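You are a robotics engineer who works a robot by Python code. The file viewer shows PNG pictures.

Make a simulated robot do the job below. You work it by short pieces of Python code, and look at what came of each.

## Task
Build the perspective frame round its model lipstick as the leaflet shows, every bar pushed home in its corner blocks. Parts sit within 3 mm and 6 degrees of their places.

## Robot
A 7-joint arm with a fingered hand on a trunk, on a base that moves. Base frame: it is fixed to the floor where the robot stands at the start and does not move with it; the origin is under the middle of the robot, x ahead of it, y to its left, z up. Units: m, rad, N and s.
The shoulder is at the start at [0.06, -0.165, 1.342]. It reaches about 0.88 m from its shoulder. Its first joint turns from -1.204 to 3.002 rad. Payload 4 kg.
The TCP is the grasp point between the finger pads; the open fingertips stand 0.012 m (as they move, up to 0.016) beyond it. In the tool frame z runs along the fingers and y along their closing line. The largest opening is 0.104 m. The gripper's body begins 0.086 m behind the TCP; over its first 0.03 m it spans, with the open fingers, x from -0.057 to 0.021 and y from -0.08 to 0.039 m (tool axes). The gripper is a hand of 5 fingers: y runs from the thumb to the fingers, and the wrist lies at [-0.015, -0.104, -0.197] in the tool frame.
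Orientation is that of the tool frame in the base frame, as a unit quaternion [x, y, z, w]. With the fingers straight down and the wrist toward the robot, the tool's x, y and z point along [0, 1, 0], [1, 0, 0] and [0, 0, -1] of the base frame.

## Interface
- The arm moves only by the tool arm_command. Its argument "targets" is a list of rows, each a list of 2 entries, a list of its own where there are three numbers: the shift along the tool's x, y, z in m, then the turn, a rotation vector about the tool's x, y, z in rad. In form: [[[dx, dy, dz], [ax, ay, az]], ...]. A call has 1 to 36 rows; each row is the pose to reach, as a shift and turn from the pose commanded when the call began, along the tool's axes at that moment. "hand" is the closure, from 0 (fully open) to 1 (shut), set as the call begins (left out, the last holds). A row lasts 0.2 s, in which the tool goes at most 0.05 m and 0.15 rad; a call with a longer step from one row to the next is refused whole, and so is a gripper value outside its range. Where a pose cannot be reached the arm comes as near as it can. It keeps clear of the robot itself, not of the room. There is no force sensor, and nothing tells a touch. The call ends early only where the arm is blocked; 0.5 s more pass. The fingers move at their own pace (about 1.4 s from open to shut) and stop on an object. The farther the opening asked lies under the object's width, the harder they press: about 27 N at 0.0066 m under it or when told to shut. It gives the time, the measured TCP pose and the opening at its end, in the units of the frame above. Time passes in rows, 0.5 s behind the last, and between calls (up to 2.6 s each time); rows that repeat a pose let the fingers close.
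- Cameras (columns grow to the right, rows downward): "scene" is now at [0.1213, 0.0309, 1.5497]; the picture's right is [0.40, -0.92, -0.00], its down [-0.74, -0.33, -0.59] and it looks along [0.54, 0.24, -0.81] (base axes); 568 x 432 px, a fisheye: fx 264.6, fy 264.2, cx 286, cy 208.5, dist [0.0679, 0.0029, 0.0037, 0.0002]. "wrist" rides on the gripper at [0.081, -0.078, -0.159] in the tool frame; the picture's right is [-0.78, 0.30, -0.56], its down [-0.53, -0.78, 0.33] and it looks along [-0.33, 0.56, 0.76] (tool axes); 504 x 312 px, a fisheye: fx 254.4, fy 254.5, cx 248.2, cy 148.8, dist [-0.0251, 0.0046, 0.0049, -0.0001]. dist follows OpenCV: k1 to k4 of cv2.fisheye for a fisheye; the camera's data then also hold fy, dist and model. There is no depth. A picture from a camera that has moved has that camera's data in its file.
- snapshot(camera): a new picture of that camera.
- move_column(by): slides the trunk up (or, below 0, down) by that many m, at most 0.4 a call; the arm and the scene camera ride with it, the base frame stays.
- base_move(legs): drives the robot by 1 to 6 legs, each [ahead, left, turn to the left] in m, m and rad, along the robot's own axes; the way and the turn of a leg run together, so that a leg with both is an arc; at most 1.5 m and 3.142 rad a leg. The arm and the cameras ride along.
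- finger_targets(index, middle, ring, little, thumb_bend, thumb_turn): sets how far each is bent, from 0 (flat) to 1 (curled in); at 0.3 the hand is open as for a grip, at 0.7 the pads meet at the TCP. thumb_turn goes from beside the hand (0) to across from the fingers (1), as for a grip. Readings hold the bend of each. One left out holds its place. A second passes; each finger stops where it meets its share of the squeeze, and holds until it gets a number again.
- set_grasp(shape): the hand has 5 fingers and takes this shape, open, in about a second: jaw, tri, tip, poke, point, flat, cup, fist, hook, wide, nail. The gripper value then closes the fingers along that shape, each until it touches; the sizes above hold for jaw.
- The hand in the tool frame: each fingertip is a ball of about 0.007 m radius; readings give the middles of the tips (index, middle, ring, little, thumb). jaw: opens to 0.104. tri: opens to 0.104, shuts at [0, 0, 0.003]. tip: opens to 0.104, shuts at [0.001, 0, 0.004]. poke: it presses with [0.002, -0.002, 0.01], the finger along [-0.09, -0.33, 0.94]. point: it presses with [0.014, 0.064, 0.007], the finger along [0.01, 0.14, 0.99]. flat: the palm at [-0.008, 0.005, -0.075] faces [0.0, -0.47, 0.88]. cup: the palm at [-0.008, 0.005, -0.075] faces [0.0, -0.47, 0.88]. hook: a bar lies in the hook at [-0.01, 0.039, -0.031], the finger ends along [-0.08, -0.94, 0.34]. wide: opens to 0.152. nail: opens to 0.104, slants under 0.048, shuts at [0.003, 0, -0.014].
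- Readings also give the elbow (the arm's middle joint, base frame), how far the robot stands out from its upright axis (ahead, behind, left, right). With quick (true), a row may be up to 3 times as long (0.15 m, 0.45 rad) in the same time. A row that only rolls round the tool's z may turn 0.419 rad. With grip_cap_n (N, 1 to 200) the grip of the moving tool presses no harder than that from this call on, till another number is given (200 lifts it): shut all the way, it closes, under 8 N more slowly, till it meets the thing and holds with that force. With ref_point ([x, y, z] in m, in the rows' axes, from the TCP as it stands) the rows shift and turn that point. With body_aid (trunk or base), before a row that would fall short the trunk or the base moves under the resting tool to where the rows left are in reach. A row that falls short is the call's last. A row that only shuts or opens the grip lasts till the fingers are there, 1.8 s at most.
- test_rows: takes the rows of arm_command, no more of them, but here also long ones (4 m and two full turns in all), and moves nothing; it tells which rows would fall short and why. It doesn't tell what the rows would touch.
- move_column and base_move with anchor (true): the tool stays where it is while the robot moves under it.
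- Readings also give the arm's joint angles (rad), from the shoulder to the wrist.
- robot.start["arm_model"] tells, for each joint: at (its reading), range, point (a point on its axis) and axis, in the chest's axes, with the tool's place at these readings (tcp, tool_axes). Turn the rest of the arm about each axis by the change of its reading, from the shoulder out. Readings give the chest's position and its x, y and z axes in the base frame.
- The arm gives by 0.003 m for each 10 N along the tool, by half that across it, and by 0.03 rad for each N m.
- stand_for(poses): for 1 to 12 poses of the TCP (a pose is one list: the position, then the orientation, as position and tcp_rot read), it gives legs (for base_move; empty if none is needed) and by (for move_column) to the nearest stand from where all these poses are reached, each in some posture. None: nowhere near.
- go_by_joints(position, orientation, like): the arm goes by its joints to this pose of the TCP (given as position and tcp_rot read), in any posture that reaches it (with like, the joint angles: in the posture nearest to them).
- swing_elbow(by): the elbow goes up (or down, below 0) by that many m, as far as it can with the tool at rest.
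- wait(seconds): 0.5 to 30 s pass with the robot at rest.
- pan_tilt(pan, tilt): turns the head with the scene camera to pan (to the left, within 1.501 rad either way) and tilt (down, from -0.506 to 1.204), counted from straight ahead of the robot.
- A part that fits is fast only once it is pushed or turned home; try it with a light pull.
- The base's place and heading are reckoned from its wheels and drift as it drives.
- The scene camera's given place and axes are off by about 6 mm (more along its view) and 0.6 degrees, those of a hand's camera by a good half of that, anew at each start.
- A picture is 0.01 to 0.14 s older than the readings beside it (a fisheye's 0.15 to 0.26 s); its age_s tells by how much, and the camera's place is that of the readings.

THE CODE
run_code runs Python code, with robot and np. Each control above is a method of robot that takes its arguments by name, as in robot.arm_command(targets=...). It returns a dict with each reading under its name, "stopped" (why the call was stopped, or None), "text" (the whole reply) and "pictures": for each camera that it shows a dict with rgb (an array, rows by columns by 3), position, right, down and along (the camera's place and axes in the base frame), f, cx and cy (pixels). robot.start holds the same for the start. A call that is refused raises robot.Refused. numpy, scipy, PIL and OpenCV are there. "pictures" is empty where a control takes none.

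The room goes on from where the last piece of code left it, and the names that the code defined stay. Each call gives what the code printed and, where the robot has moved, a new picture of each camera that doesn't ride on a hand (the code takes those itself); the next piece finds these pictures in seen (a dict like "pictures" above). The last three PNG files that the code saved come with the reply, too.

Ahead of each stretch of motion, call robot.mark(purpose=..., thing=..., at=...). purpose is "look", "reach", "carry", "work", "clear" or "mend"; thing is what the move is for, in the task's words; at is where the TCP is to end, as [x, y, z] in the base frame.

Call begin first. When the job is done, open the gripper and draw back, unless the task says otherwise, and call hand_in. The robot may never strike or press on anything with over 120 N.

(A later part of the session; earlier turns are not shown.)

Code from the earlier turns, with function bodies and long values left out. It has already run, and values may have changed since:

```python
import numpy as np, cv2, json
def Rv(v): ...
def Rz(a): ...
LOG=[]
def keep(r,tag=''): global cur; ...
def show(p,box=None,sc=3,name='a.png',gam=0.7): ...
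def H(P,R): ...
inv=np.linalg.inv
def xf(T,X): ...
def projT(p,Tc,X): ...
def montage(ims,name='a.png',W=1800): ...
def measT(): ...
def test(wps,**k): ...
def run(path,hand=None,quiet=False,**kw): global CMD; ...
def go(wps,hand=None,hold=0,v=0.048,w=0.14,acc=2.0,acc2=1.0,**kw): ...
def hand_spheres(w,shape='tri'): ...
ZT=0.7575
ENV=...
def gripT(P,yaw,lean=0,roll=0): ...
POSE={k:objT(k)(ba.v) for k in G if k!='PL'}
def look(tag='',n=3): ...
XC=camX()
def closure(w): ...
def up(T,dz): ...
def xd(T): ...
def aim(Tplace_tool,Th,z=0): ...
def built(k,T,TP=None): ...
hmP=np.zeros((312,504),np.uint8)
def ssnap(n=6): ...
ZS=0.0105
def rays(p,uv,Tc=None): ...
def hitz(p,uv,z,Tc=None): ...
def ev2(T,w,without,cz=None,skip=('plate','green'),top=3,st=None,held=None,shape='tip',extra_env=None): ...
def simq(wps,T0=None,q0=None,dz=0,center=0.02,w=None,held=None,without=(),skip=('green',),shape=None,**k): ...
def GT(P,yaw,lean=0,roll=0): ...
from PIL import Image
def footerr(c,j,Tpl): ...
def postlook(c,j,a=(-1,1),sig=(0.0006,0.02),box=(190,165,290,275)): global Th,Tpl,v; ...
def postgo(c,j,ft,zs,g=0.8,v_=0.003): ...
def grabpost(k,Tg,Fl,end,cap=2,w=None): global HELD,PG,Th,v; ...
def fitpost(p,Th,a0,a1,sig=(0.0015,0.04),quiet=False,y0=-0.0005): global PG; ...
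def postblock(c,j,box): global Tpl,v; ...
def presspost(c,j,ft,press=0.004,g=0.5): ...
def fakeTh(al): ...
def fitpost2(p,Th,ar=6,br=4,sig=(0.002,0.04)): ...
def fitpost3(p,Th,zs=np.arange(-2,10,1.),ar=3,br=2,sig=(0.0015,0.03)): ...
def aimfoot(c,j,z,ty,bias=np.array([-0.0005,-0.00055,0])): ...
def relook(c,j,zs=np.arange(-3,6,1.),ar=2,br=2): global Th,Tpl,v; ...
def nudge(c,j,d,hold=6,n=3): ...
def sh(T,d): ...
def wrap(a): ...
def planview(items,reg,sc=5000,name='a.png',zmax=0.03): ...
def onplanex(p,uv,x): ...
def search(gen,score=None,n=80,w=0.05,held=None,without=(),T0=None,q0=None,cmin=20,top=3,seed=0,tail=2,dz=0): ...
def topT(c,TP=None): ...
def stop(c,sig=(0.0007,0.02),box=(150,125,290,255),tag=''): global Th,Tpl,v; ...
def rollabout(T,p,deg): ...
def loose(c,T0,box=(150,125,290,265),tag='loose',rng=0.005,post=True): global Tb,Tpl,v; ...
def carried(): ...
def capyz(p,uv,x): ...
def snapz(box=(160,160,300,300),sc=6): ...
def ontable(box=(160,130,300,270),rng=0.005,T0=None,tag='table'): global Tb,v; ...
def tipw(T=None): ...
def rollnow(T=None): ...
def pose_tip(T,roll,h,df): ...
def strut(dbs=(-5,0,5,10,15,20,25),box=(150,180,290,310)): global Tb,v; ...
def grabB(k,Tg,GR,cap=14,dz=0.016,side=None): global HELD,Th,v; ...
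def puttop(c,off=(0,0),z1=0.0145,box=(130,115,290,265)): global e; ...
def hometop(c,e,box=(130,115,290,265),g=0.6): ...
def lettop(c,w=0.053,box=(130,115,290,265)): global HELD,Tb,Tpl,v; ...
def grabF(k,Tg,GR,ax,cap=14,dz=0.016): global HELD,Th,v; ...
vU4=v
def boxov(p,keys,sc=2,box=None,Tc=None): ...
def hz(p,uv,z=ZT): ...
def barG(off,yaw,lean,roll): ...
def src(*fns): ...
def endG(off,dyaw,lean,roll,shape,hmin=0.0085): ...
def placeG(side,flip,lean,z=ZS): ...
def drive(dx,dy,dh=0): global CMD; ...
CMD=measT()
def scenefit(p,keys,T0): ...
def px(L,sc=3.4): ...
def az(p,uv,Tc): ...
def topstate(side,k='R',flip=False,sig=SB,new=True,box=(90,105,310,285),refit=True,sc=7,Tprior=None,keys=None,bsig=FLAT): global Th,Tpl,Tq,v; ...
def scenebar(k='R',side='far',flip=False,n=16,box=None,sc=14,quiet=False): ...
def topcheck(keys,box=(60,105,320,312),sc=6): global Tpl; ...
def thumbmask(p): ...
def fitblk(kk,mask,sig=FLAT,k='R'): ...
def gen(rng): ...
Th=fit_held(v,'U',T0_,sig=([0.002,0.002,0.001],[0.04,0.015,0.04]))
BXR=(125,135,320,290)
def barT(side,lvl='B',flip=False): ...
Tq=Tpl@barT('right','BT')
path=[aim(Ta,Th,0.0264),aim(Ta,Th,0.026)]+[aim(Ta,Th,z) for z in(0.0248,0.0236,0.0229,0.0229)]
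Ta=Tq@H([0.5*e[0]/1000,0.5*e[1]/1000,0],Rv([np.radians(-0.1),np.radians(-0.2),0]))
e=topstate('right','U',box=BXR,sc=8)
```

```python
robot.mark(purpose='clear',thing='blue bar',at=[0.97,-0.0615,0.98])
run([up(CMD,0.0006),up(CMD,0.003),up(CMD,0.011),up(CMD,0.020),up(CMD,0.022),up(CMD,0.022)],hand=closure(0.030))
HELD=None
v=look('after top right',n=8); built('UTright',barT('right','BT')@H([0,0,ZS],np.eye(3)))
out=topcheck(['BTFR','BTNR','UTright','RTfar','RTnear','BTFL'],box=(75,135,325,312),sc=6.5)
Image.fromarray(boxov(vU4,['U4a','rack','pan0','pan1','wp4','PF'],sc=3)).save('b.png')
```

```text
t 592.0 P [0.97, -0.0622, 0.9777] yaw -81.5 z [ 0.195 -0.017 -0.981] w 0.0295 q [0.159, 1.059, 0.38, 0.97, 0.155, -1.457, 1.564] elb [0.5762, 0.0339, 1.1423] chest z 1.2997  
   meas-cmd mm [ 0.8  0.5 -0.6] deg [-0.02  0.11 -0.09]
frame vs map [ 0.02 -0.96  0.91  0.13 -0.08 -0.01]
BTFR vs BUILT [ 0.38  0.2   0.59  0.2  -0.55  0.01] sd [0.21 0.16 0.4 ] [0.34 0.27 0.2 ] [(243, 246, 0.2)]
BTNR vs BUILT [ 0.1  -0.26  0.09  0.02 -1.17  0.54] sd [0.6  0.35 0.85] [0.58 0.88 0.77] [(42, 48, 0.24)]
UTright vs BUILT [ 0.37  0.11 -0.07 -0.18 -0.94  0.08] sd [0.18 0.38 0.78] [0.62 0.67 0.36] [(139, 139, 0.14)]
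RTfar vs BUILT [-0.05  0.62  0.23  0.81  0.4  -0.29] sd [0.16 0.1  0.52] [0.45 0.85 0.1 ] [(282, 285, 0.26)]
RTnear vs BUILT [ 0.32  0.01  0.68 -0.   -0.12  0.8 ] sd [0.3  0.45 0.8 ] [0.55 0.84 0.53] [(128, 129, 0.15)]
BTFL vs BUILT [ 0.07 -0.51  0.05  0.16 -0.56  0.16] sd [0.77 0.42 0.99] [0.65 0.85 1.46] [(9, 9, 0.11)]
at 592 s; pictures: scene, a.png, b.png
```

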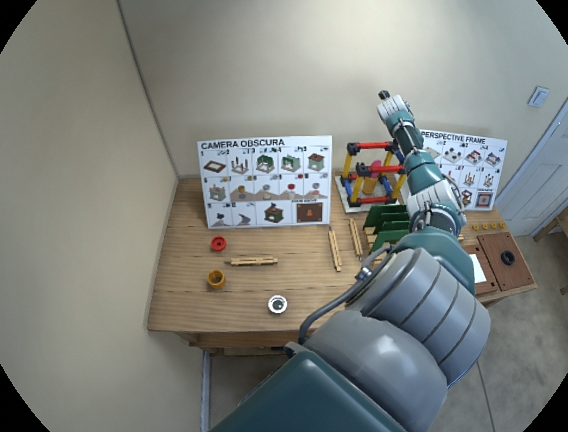

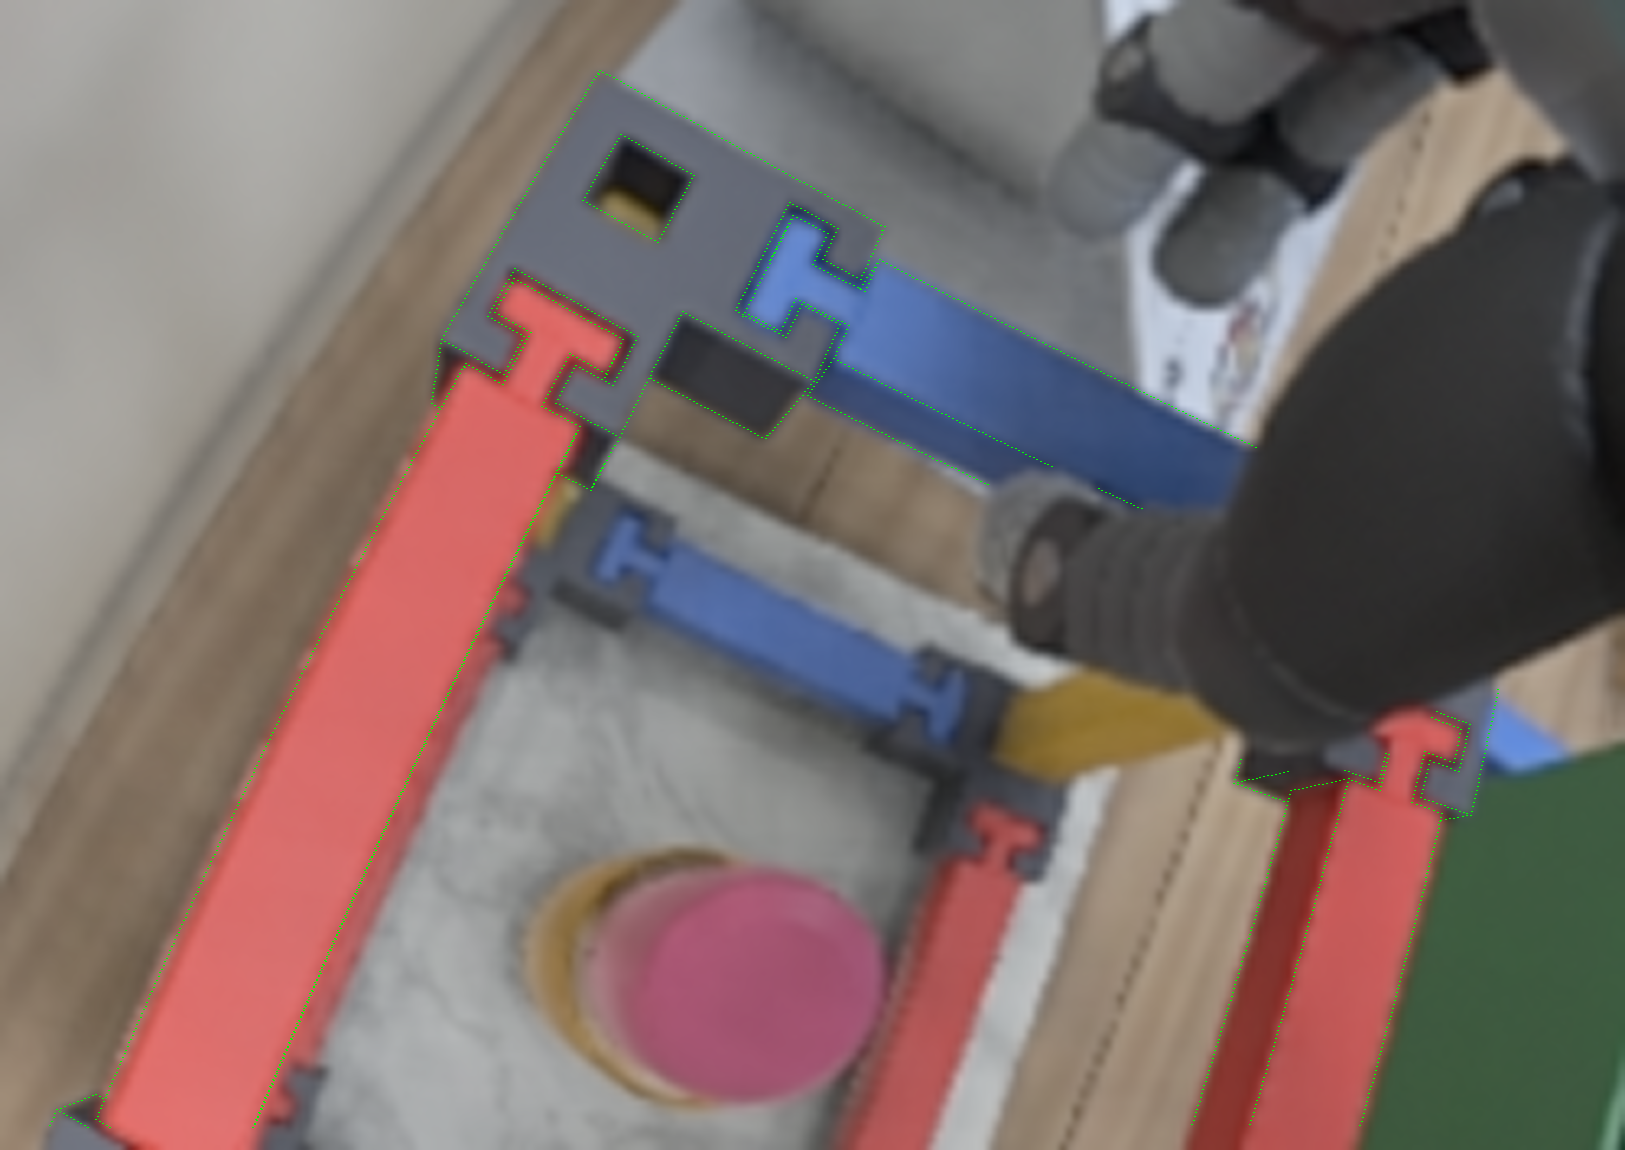

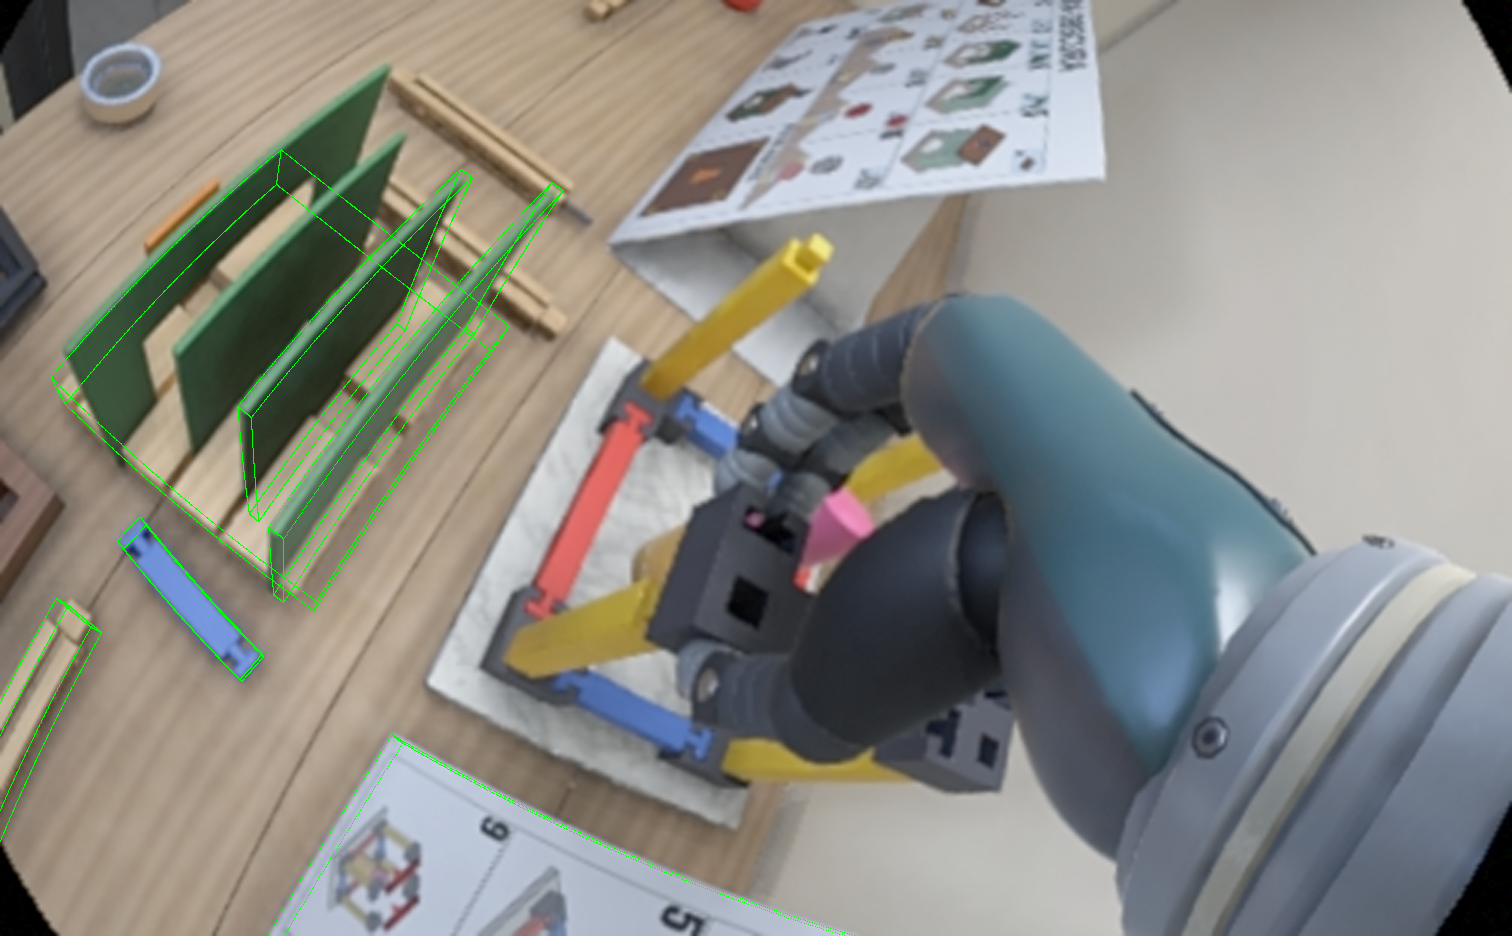

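```python
for kk in ('BTFR','UTright','RTfar','RTnear'): built(kk,out[kk])
def onx(p,uv,x):
    o,d=rays(p,uv,XC); return o+d*((x-o[0])/d[:,0])[:,None]
ws=[(l['p']['rd']['gripper_width'],l['p']['rd']['shape'],i) for i,l in enumerate(LOG) if l['cam']=='wrist' and 'rd' in l['p']]
print(sorted(set((round(w_,2),s_) for w_,s_,i in ws)))
sel=[]
for wt in (0.026,0.058,0.075,0.104):
    c=[(abs(w_-wt),w_,s_,i) for w_,s_,i in ws if s_=='tri']; c.sort(); sel.append(c[0]); print(c[0])
ims=[]
for _,w_,s_,i in sel:
    p=LOG[i]['p']; im=show(p,box=(220,70,340,190),sc=7,name=None,gam=0.55)
    S_,N_=hand_spheres(w_,'tri')
    for s0 in S_[:12]:
        u=(projT(p,XC,s0[None,:3])[0]-[220,70]+0.5)*7; cv2.circle(im,(int(u[0]),int(u[1])),int(s0[3]/np.linalg.norm(s0[:3]-XC[:3,3])*254*7),(0,255,0),1)
    ims.append(im); print(round(w_,3),p['rd']['fingertips'][:2],S_[[0,3,6],1:].round(3).tolist())
montage(ims,name='a.png')
```

```text
[(0.0, 'tri'), (0.01, 'tip'), (0.01, 'tri'), (0.02, 'tip'), (0.02, 'tri'), (0.03, 'fingers'), (0.03, 'tip'), (0.03, 'tri'), (0.04, 'fingers'), (0.04, 'tip'), (0.04, 'tri'), (0.05, 'fingers'), (0.05, 'tri'), (0.06, 'fingers'), (0.06, 'tri'), (0.07, 'tri'), (0.1, 'fingers'), (0.1, 'jaw'), (0.1, 'tip'), (0.1, 'tri')]
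(0.0006999999999999992, 0.0253, 'tri', 236)
(0.00010000000000000286, 0.0579, 'tri', 221)
(0.0031999999999999945, 0.0718, 'tri', 14)
(0.0021999999999999936, 0.1018, 'tri', 13)
0.025 [[0.0088, 0.0196, 0.0038], [-0.0076, 0.02, 0.0039]] [[0.02, 0.004, 0.007], [0.033, -0.009, 0.008], [0.049, -0.025, 0.009]]
0.058 [[0.0085, 0.0359, 0.0045], [-0.0088, 0.0352, 0.004]] [[0.036, 0.004, 0.007], [0.044, -0.009, 0.008], [0.056, -0.029, 0.009]]
0.072 [[0.0082, 0.0442, 0.0044], [-0.0081, 0.0427, 0.0031]] [[0.043, 0.004, 0.007], [0.048, -0.009, 0.008], [0.058, -0.031, 0.009]]
0.102 [[0.0092, 0.0578, 0.0037], [-0.0088, 0.0592, 0.0038]] [[0.058, 0.004, 0.007], [0.058, -0.009, 0.008], [0.064, -0.034, 0.009]]
at 592 s; pictures: a.png
```

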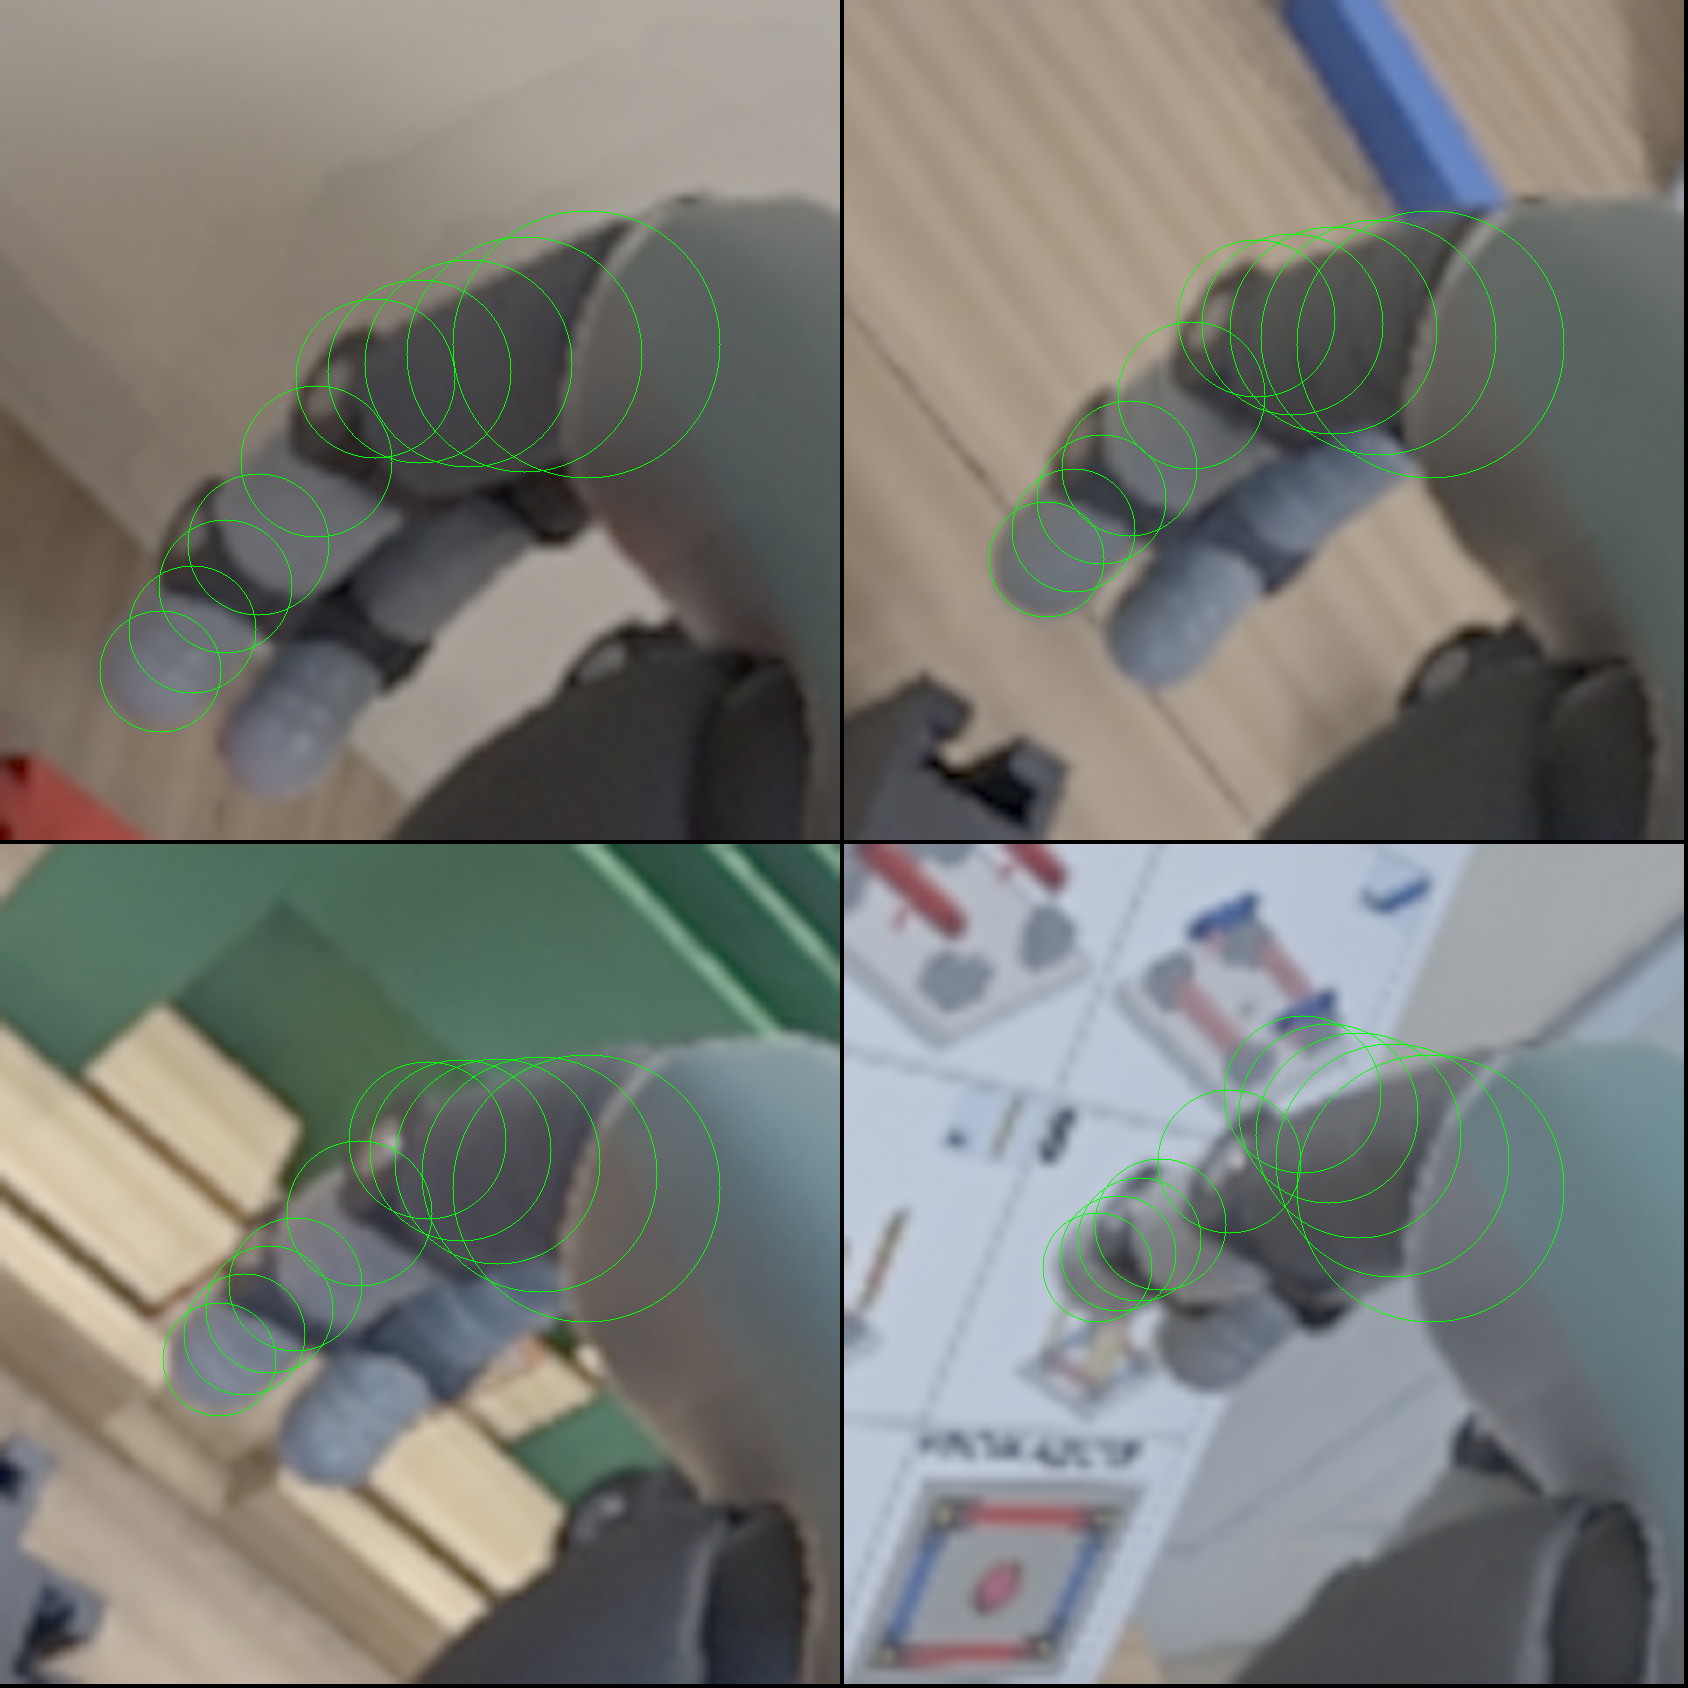

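```python
D_={0.025:[(192,520),(335,390)],0.058:[(231,435),(371,315)],0.072:[(252,418),(383,298)],0.102:[(281,361),(389,316)]}
p=LOG[236]['p']
for w_,uv in D_.items():
    print(w_,onx(p,np.array(uv)/7-0.5+[220,70],0.0158).round(4).tolist(),onx(p,np.array(uv)/7-0.5+[220,70],0.0175).round(4).tolist())
Image.fromarray(boxov(vU4,['U4a'],sc=11,box=(0,105,125,240))).save('a.png')
for l_i in (13,14): print(LOG[l_i]['tag'],LOG[l_i]['p']['T'][:3,3].round(3))
cands=[]
for i,l in enumerate(LOG):
    if l['cam']=='wrist' and 'T' in l['p']:
        p=l['p']; Tc=p['T']@XC; X_=np.array([[0.774,-0.125,0.775]]); z=xf(inv(Tc),X_)[0]
        if z[2]>0.05:
            u=projT(p,Tc,X_)[0]
            if 15<u[0]<490 and 10<u[1]<300 and not hmP[int(u[1]),int(u[0])]: cands.append((round(float(np.linalg.norm(z)),3),i,l['tag'],Tc[:3,3].round(2).tolist()))
print(sorted(cands)[:14])
```

```text
0.025 [[0.0158, 0.0334, -0.0048], [0.0158, 0.0407, -0.0283]] [[0.0175, 0.0303, -0.0088], [0.0175, 0.0374, -0.0317]]
0.058 [[0.0158, 0.0455, -0.0064], [0.0158, 0.0506, -0.0306]] [[0.0175, 0.0422, -0.0104], [0.0175, 0.0472, -0.034]]
0.072 [[0.0158, 0.0461, -0.0104], [0.0158, 0.0524, -0.032]] [[0.0175, 0.0427, -0.0143], [0.0175, 0.0489, -0.0353]]
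0.102 [[0.0158, 0.0541, -0.0124], [0.0158, 0.048, -0.0347]] [[0.0175, 0.0506, -0.0162], [0.0175, 0.0446, -0.0379]]
tri [ 0.8   -0.289  1.   ]
near blocks [ 0.562 -0.02   0.865]
[(0.175, 130, 'grip Y4', [0.7, -0.14, 0.93]), (0.208, 129, 'pre Y4', [0.69, -0.14, 0.97]), (0.311, 131, 'hang Y4', [0.73, -0.1, 1.08]), (0.339, 219, 'top NR', [0.84, -0.15, 1.11]), (0.34, 220, 'released NR', [0.84, -0.16, 1.11]), (0.347, 218, 'top NR', [0.84, -0.15, 1.11]), (0.354, 217, 'top NR', [0.84, -0.15, 1.12]), (0.358, 13, 'tri', [0.75, -0.15, 1.13]), (0.359, 216, 'top NR', [0.84, -0.15, 1.13]), (0.446, 276, 'top bar right', [1.0, 0.03, 1.12]), (0.455, 101, 'grip pink', [0.52, 0.21, 0.95]), (0.457, 275, 'top bar right', [1.0, 0.03, 1.14]), (0.459, 274, 'top bar right', [1.0, 0.03, 1.14]), (0.46, 273, 'top bar right', [1.0, 0.03, 1.14])]
at 592 s; pictures: a.png
```

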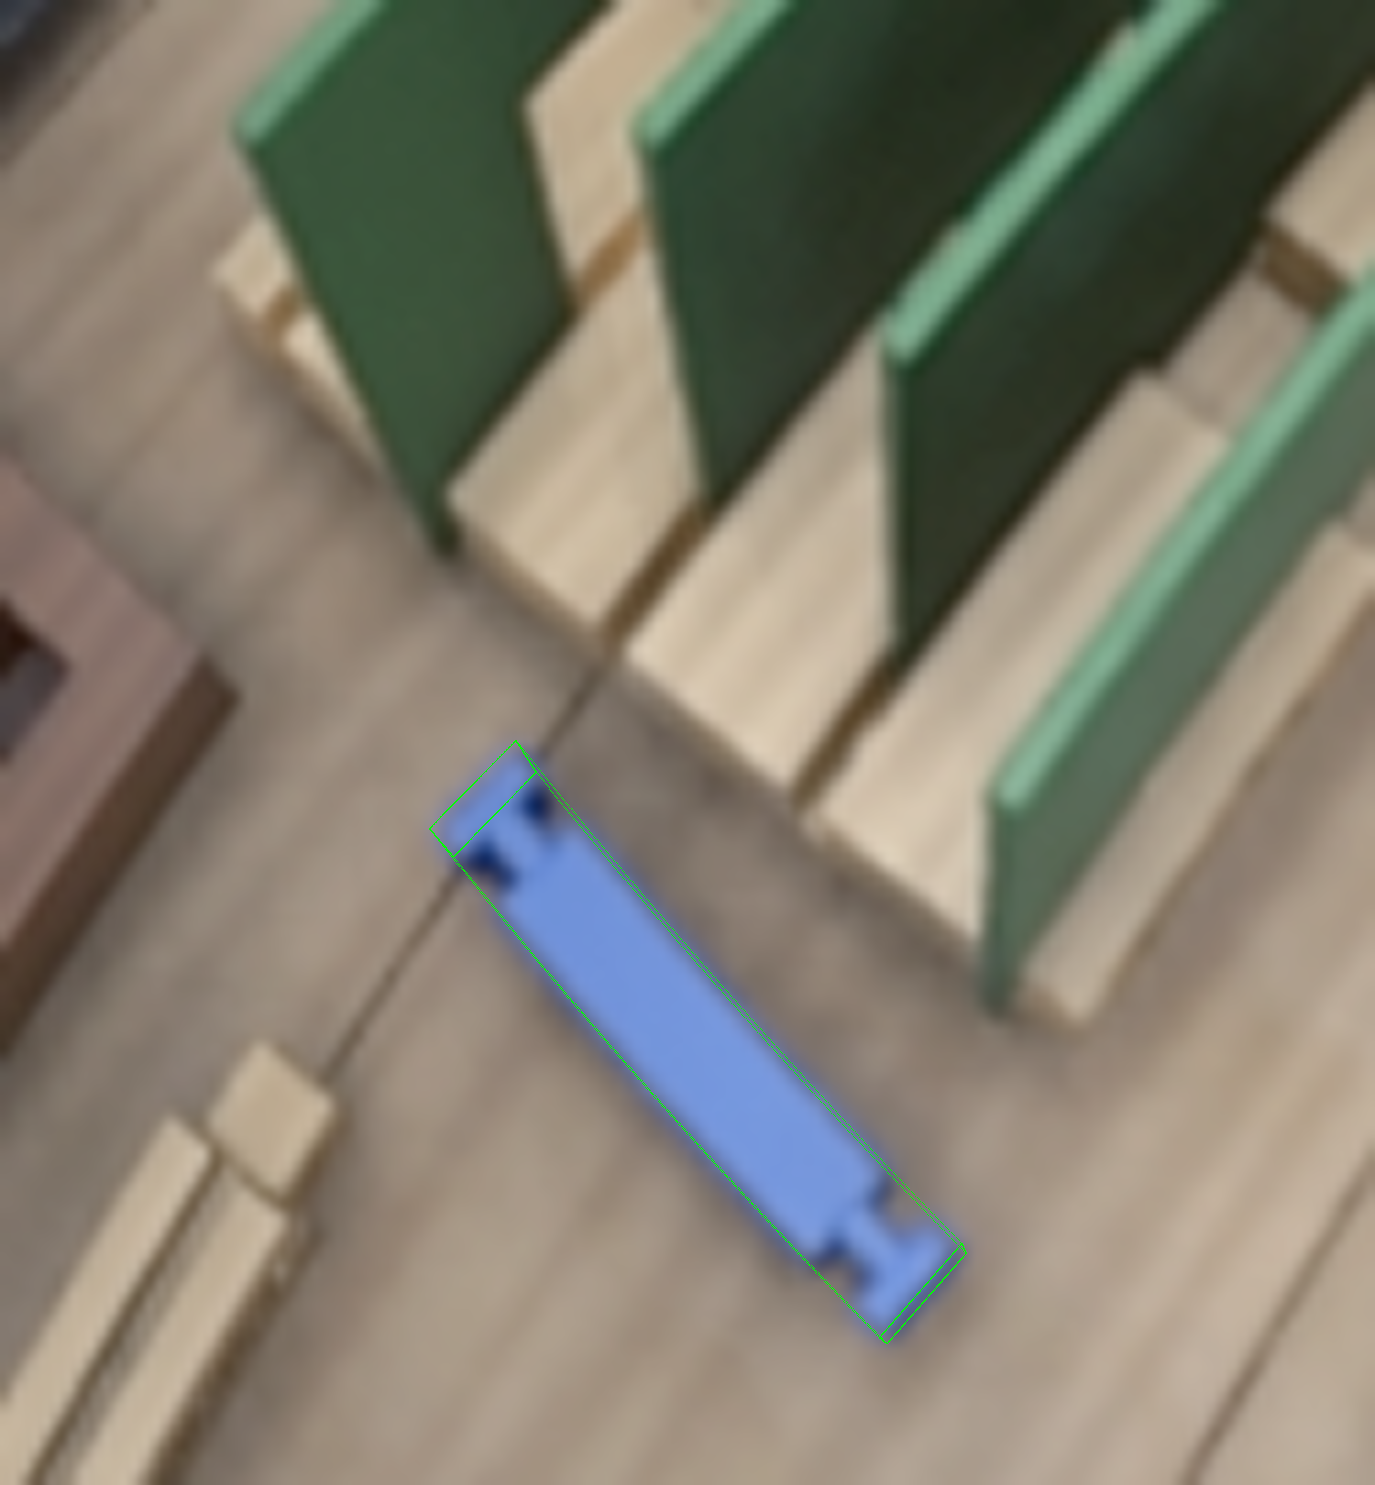

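```python
print(hitz(vU4,np.array([(620,680),(800,825),(1075,1035)])/11-0.5+[0,105],ZT,vU4['T']@XC).round(4))
for z in (0.012,0.02,0.03): print(z,hitz(vU4,np.array([(625,650),(815,820),(1085,1015)])/11-0.5+[0,105],ZT+z,vU4['T']@XC).round(4).tolist())
montage([boxov(LOG[i]['p'],['U4a','rack','pan0','pan1','wp4'],sc=3.4) for i in (129,)],name='a.png')
Image.fromarray(boxov(LOG[13]['p'],['U4a','rack','pan0','pan1','wp4'],sc=3.4)).save('b.png')
```

```text
[[ 0.7339 -0.1141  0.7578]
 [ 0.7654 -0.1114  0.7578]
 [ 0.8108 -0.1078  0.7578]]
0.012 [[0.7353, -0.1122, 0.7698], [0.769, -0.1109, 0.7698], [0.8113, -0.1065, 0.7698]]
0.02 [[0.7377, -0.1131, 0.7778], [0.7706, -0.1119, 0.7778], [0.8119, -0.1075, 0.7778]]
0.03 [[0.7407, -0.1143, 0.7878], [0.7726, -0.1131, 0.7878], [0.8128, -0.1089, 0.7878]]
at 592 s; pictures: a.png, b.png
```

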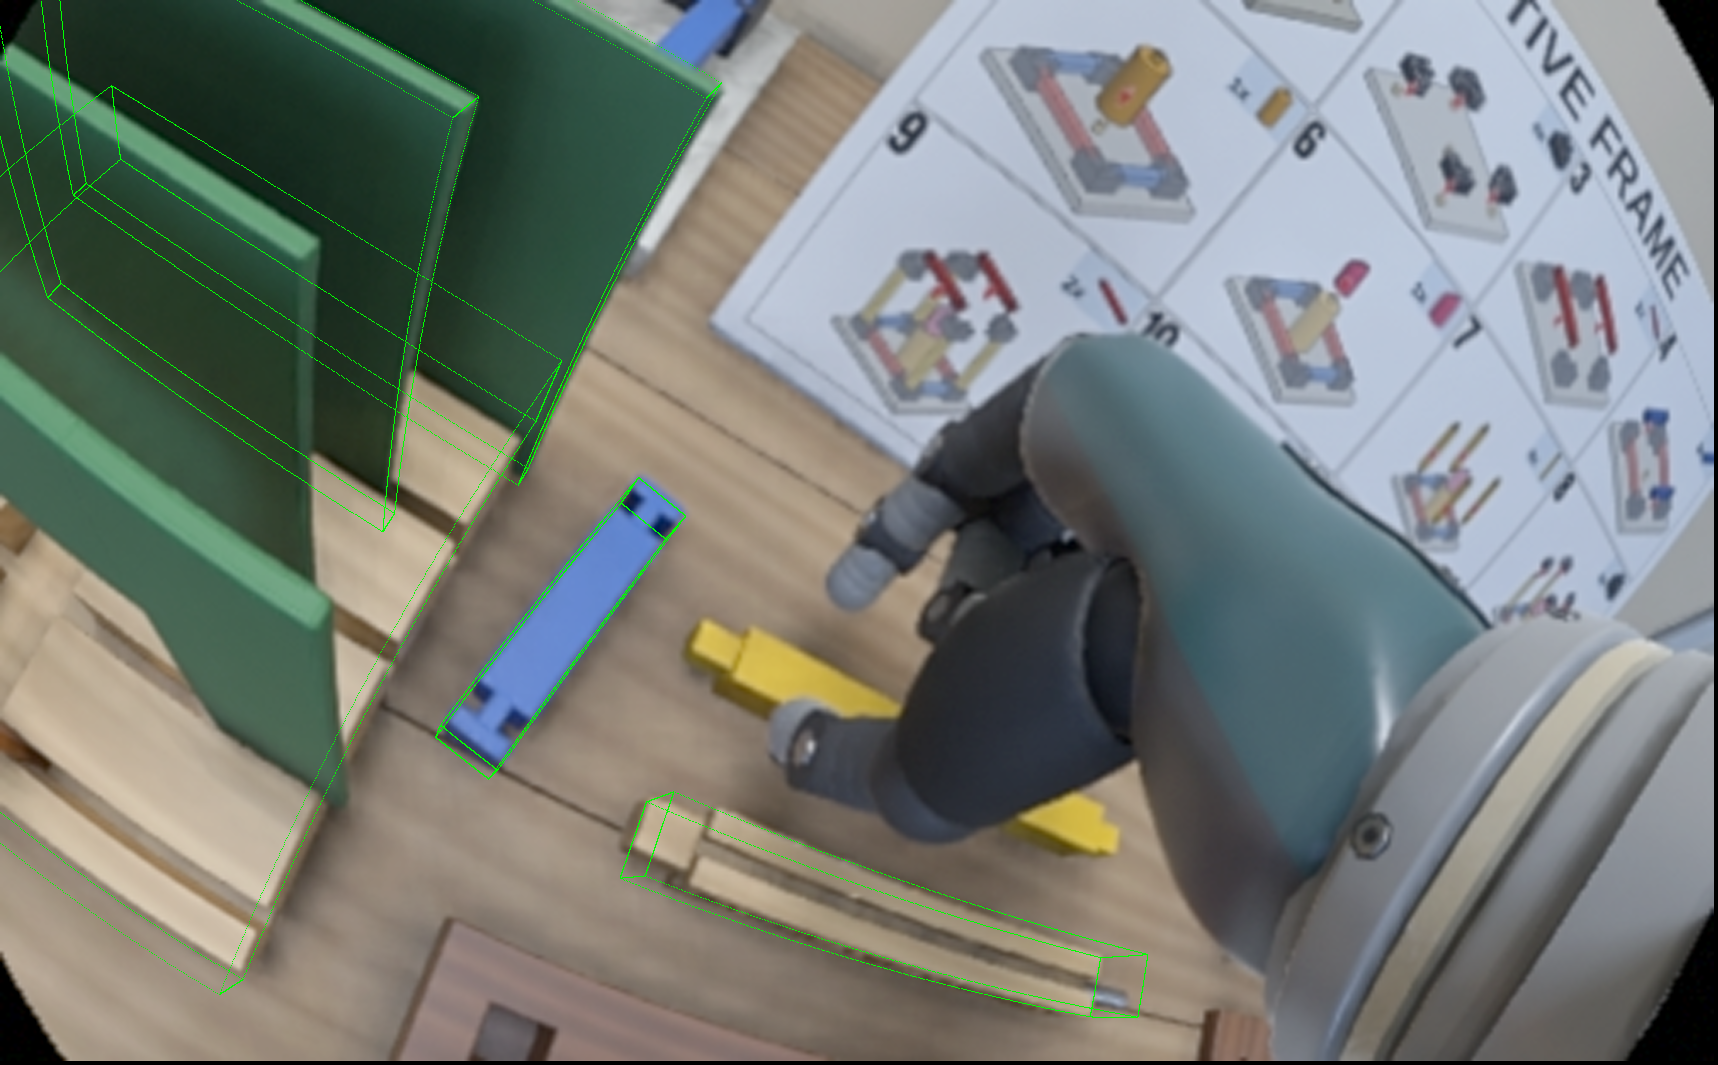

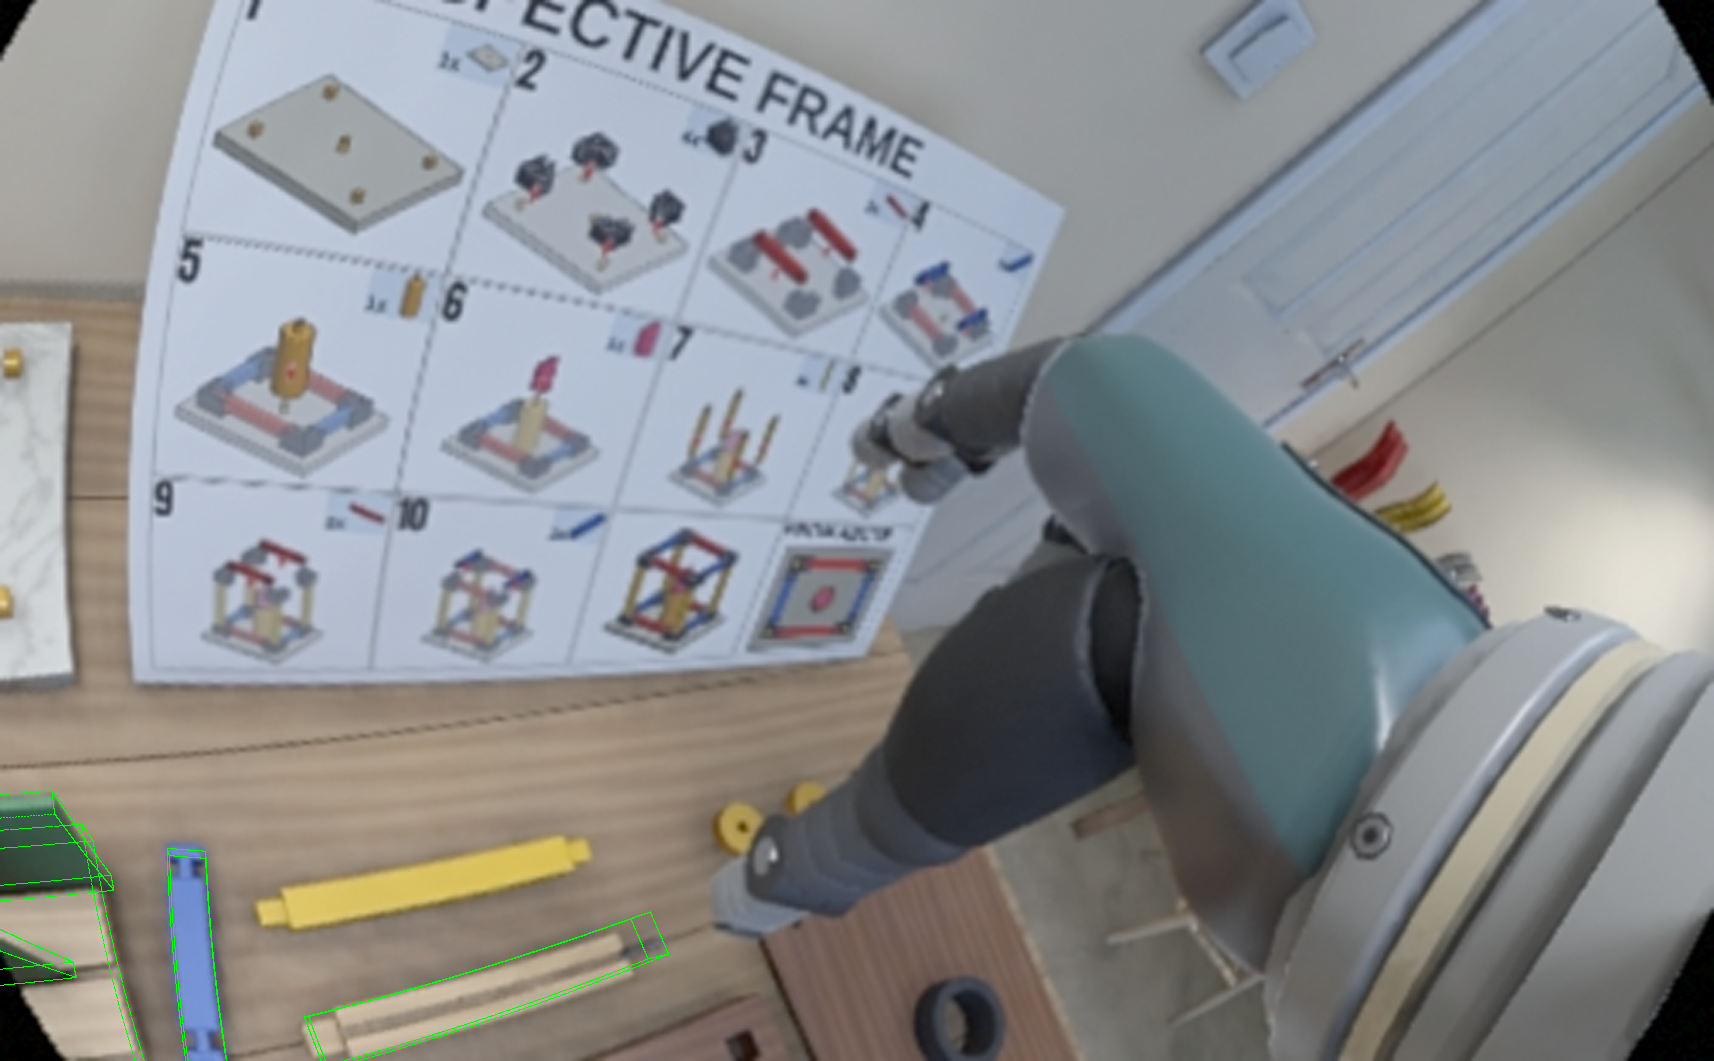

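```python
ENV['rack']=(H([0.733,-0.0275,ZT+0.009],Rz(4.5)),np.array([0.073,0.0865,0.009]))
POSE['U4']=POSE['U4']@H([0,0,0],Rz(180)); print(xd(POSE['U4']))
WU=0.062; OFFY=WU/2-0.0076-0.004
GR=gripT([0.001,-OFFY,0.0135],95,8,-2.6); Tg=POSE['U4']@GR; print(Tg[:3,3])
for by in (0.165,0.15,0.13):
    st=(0.1917-(by-0.165)*0.082,by,45.1,1.30)
    print(by,ev2(Tg,WU,(),shape='tri',skip=('table','green'),top=6,st=st))
    print('    left',ev2(placeG('left',True,8),0.02,(),shape='tri',skip=('table','green'),top=4,st=st))
Tend=H([0.785,-0.04,0.99],Tg[:3,:3]); T0_=CMD.copy()
def gen(rng):
    W1=H(T0_[:3,3]+[-0.012,0.004,0.028],T0_[:3,:3])
    W2=GT([rng.uniform(0.8,0.9),rng.uniform(-0.05,0.08),rng.uniform(1.0,1.02)],rng.uniform(-30,30),rng.uniform(-10,10),rng.uniform(-10,5))
    return [(W1,0.025),W2,Tend]
good=search(gen,score=lambda Q:-0.3*max(Q[-1,1]-1.3,0),n=60,w=0.04,cmin=22,tail=3)
```

```text
[ 773.75 -143.17  758.14    0.     -0.02   -5.82]
[ 0.7728 -0.1626  0.7716]
0.165 ('yaw 89 err 0/0 marg 0.55', [-0.3, 1.2, -0.7, 0.6, 0.0, 1.2, 0.6], [(0, 'rack', 'tip'), (3, 'U4a', 'tip'), (8, 'pan1', 'finger'), (11, 'wp4', 'tip'), (12, 'pan0', 'palm'), (13, 'pan2', 'finger')])
    left ('yaw 97 err 0/0 marg 0.53', [0.5, 1.0, -0.0, 0.7, 1.6, -1.5, -1.7], [(14, 'BTFLa', 'tip'), (15, 'BTNLb', 'tip'), (19, 'BTFLb', 'curled'), (30, 'RTfara', 'curled')])
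0.15 ('yaw 89 err 0/0 marg 0.66', [-0.4, 1.3, -0.7, 0.7, 0.0, 1.1, 0.6], [(0, 'rack', 'tip'), (3, 'U4a', 'tip'), (8, 'pan1', 'finger'), (11, 'wp4', 'tip'), (12, 'pan0', 'palm'), (13, 'pan2', 'finger')])
    left ('yaw 97 err 0/0 marg 0.68', [0.6, 1.1, -0.4, 0.7, 1.9, -1.3, -1.7], [(14, 'BTFLa', 'tip'), (15, 'BTNLb', 'tip'), (19, 'BTFLb', 'curled'), (30, 'RTfara', 'curled')])
0.13 ('yaw 89 err 0/0 marg 0.53', [-0.6, 1.2, -0.0, 0.8, -0.5, 1.0, 0.8], [(0, 'rack', 'tip'), (3, 'U4a', 'tip'), (8, 'pan1', 'finger'), (11, 'wp4', 'tip'), (12, 'pan0', 'palm'), (13, 'pan2', 'finger')])
    left ('yaw 97 err 0/0 marg 0.70', [0.6, 1.1, -0.4, 0.8, 1.9, -1.3, -1.6], [(14, 'BTFLa', 'tip'), (15, 'BTNLb', 'tip'), (19, 'BTFLb', 'curled'), (30, 'RTfara', 'curled')])
score -0.05 rows 26 marg 0.37 step 0.19 clear [19, 26, 35, 37, 35, 34, 34, 35, 34, 34, 36, 38, 43, 48, 53, 57, 59, 63, 67, 71, 74, 75, 78, 81, 83, 83] q [-0.76  0.97  1.17  1.14  1.76 -1.64 -1.74] [([0.957, -0.059, 1.006], -81), ([0.818, 0.0, 1.001], 12), ([0.785, -0.04, 0.99], 89)]
score -0.06 rows 26 marg 0.37 step 0.20 clear [19, 26, 35, 38, 37, 34, 33, 33, 33, 35, 37, 36, 36, 36, 35, 35, 37, 41, 46, 53, 61, 69, 74, 79, 82, 83] q [-0.77  0.97  1.17  1.14  1.77 -1.63 -1.74] [([0.957, -0.059, 1.006], -81), ([0.87, -0.007, 1.004], 10), ([0.785, -0.04, 0.99], 89)]
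score -0.06 rows 26 marg 0.37 step 0.19 clear [19, 27, 36, 41, 39, 38, 39, 40, 44, 45, 44, 42, 41, 40, 41, 43, 45, 48, 53, 59, 66, 73, 76, 80, 82, 83] q [-0.75  0.97  1.17  1.14  1.75 -1.64 -1.74] [([0.957, -0.059, 1.006], -81), ([0.886, -0.046, 1.015], -19), ([0.785, -0.04, 0.99], 89)]
at 592 s; pictures: none, as the robot has not moved
```

```python
DB=np.array([0.012,-0.145,0])
sh=lambda T:H(T[:3,3]-DB,T[:3,:3])
Q,E,M,_=simq(good[2],center=0); q1=Q[-1]
Q,E,M,_=simq([sh(up(Tg,0.03)),sh(Tg)],T0=Tend,q0=q1,center=0); print(Q[::2].round(2),E.max().round(4),M.min().round(2)); q2=Q[-1]
TL_=placeG('left',True,8,z=0.038)
Q,E,M,_=simq([sh(up(Tg,0.2)),sh(H([0.86,-0.03,1.01],TL_[:3,:3])),sh(up(TL_,0.02)),sh(up(TL_,-0.028))],T0=sh(Tg),q0=q2,center=0); print(Q[::3].round(2),Q[-1].round(2),E.max().round(4),M.min().round(2))
```

```text
[[-0.75  0.96  1.16  1.13  1.75 -1.63 -1.74]
 [-0.68  0.91  1.02  1.1   1.73 -1.55 -1.82]
 [-0.55  0.85  0.84  0.96  1.7  -1.44 -1.97]
 [-0.4   0.83  0.71  0.76  1.67 -1.39 -2.12]] 0.0 0.37
[[-0.4   0.83  0.71  0.77  1.67 -1.39 -2.12]
 [-0.68  0.85  0.95  1.15  1.74 -1.47 -1.84]
 [-0.72  0.97  1.04  1.3   1.8  -1.54 -1.62]
 [-0.36  1.27  0.49  1.15  1.99 -1.38 -1.58]
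 [ 0.57  1.14 -0.3   0.82  1.82 -1.38 -1.6 ]] [ 0.6   1.09 -0.32  0.75  1.8  -1.36 -1.65] 0.0 0.38
at 592 s; pictures: none, as the robot has not moved
```

```python
wp=good[2]
if test(wp):
    robot.mark(purpose='reach',thing='blue bar',at=Tg[:3,3].round(3).tolist())
    go(wp,hand=closure(0.036))
    print(cur['elbow'],cur['stands out'])
    r=drive(DB[0],DB[1]); CMD=measT()
    v=look('over U4',n=6); vOU=v
    Image.fromarray(boxov(v,['U4a','rack','pan0','pan1','wp4','PF'],sc=3.2)).save('a.png')
    s=ssnap(12); show(s,box=(290,115,420,245),sc=9,name='c.png')
```

```text
26 rows: ok
t 598.2 P [0.785, -0.04, 0.9887] yaw 89.4 z [ 0.142  0.043 -0.989] w 0.035 q [-0.728, 0.965, 1.18, 1.127, 1.726, -1.655, -1.74] elb [0.4552, -0.069, 1.1609] chest z 1.3019  
   meas-cmd mm [ 0.   0.  -1.3] deg [-0.   -0.1  -0.17]
[0.4552, -0.069, 1.1609] [0.252, 0.24, 0.24, 0.797]
t 600.2 P [0.7967, -0.1834, 0.9887] yaw 89.5 z [ 0.142  0.043 -0.989] w 0.035 q [-0.728, 0.965, 1.18, 1.127, 1.726, -1.656, -1.74] elb [0.4686, -0.2135, 1.161] chest z 1.3009  
None [0.1856, 0.15, 0.787] meas-cmd [-2.7 -8.2 -1.3 -0.  -0.1 -0.3]
at 600 s; pictures: scene, a.png, c.png
```

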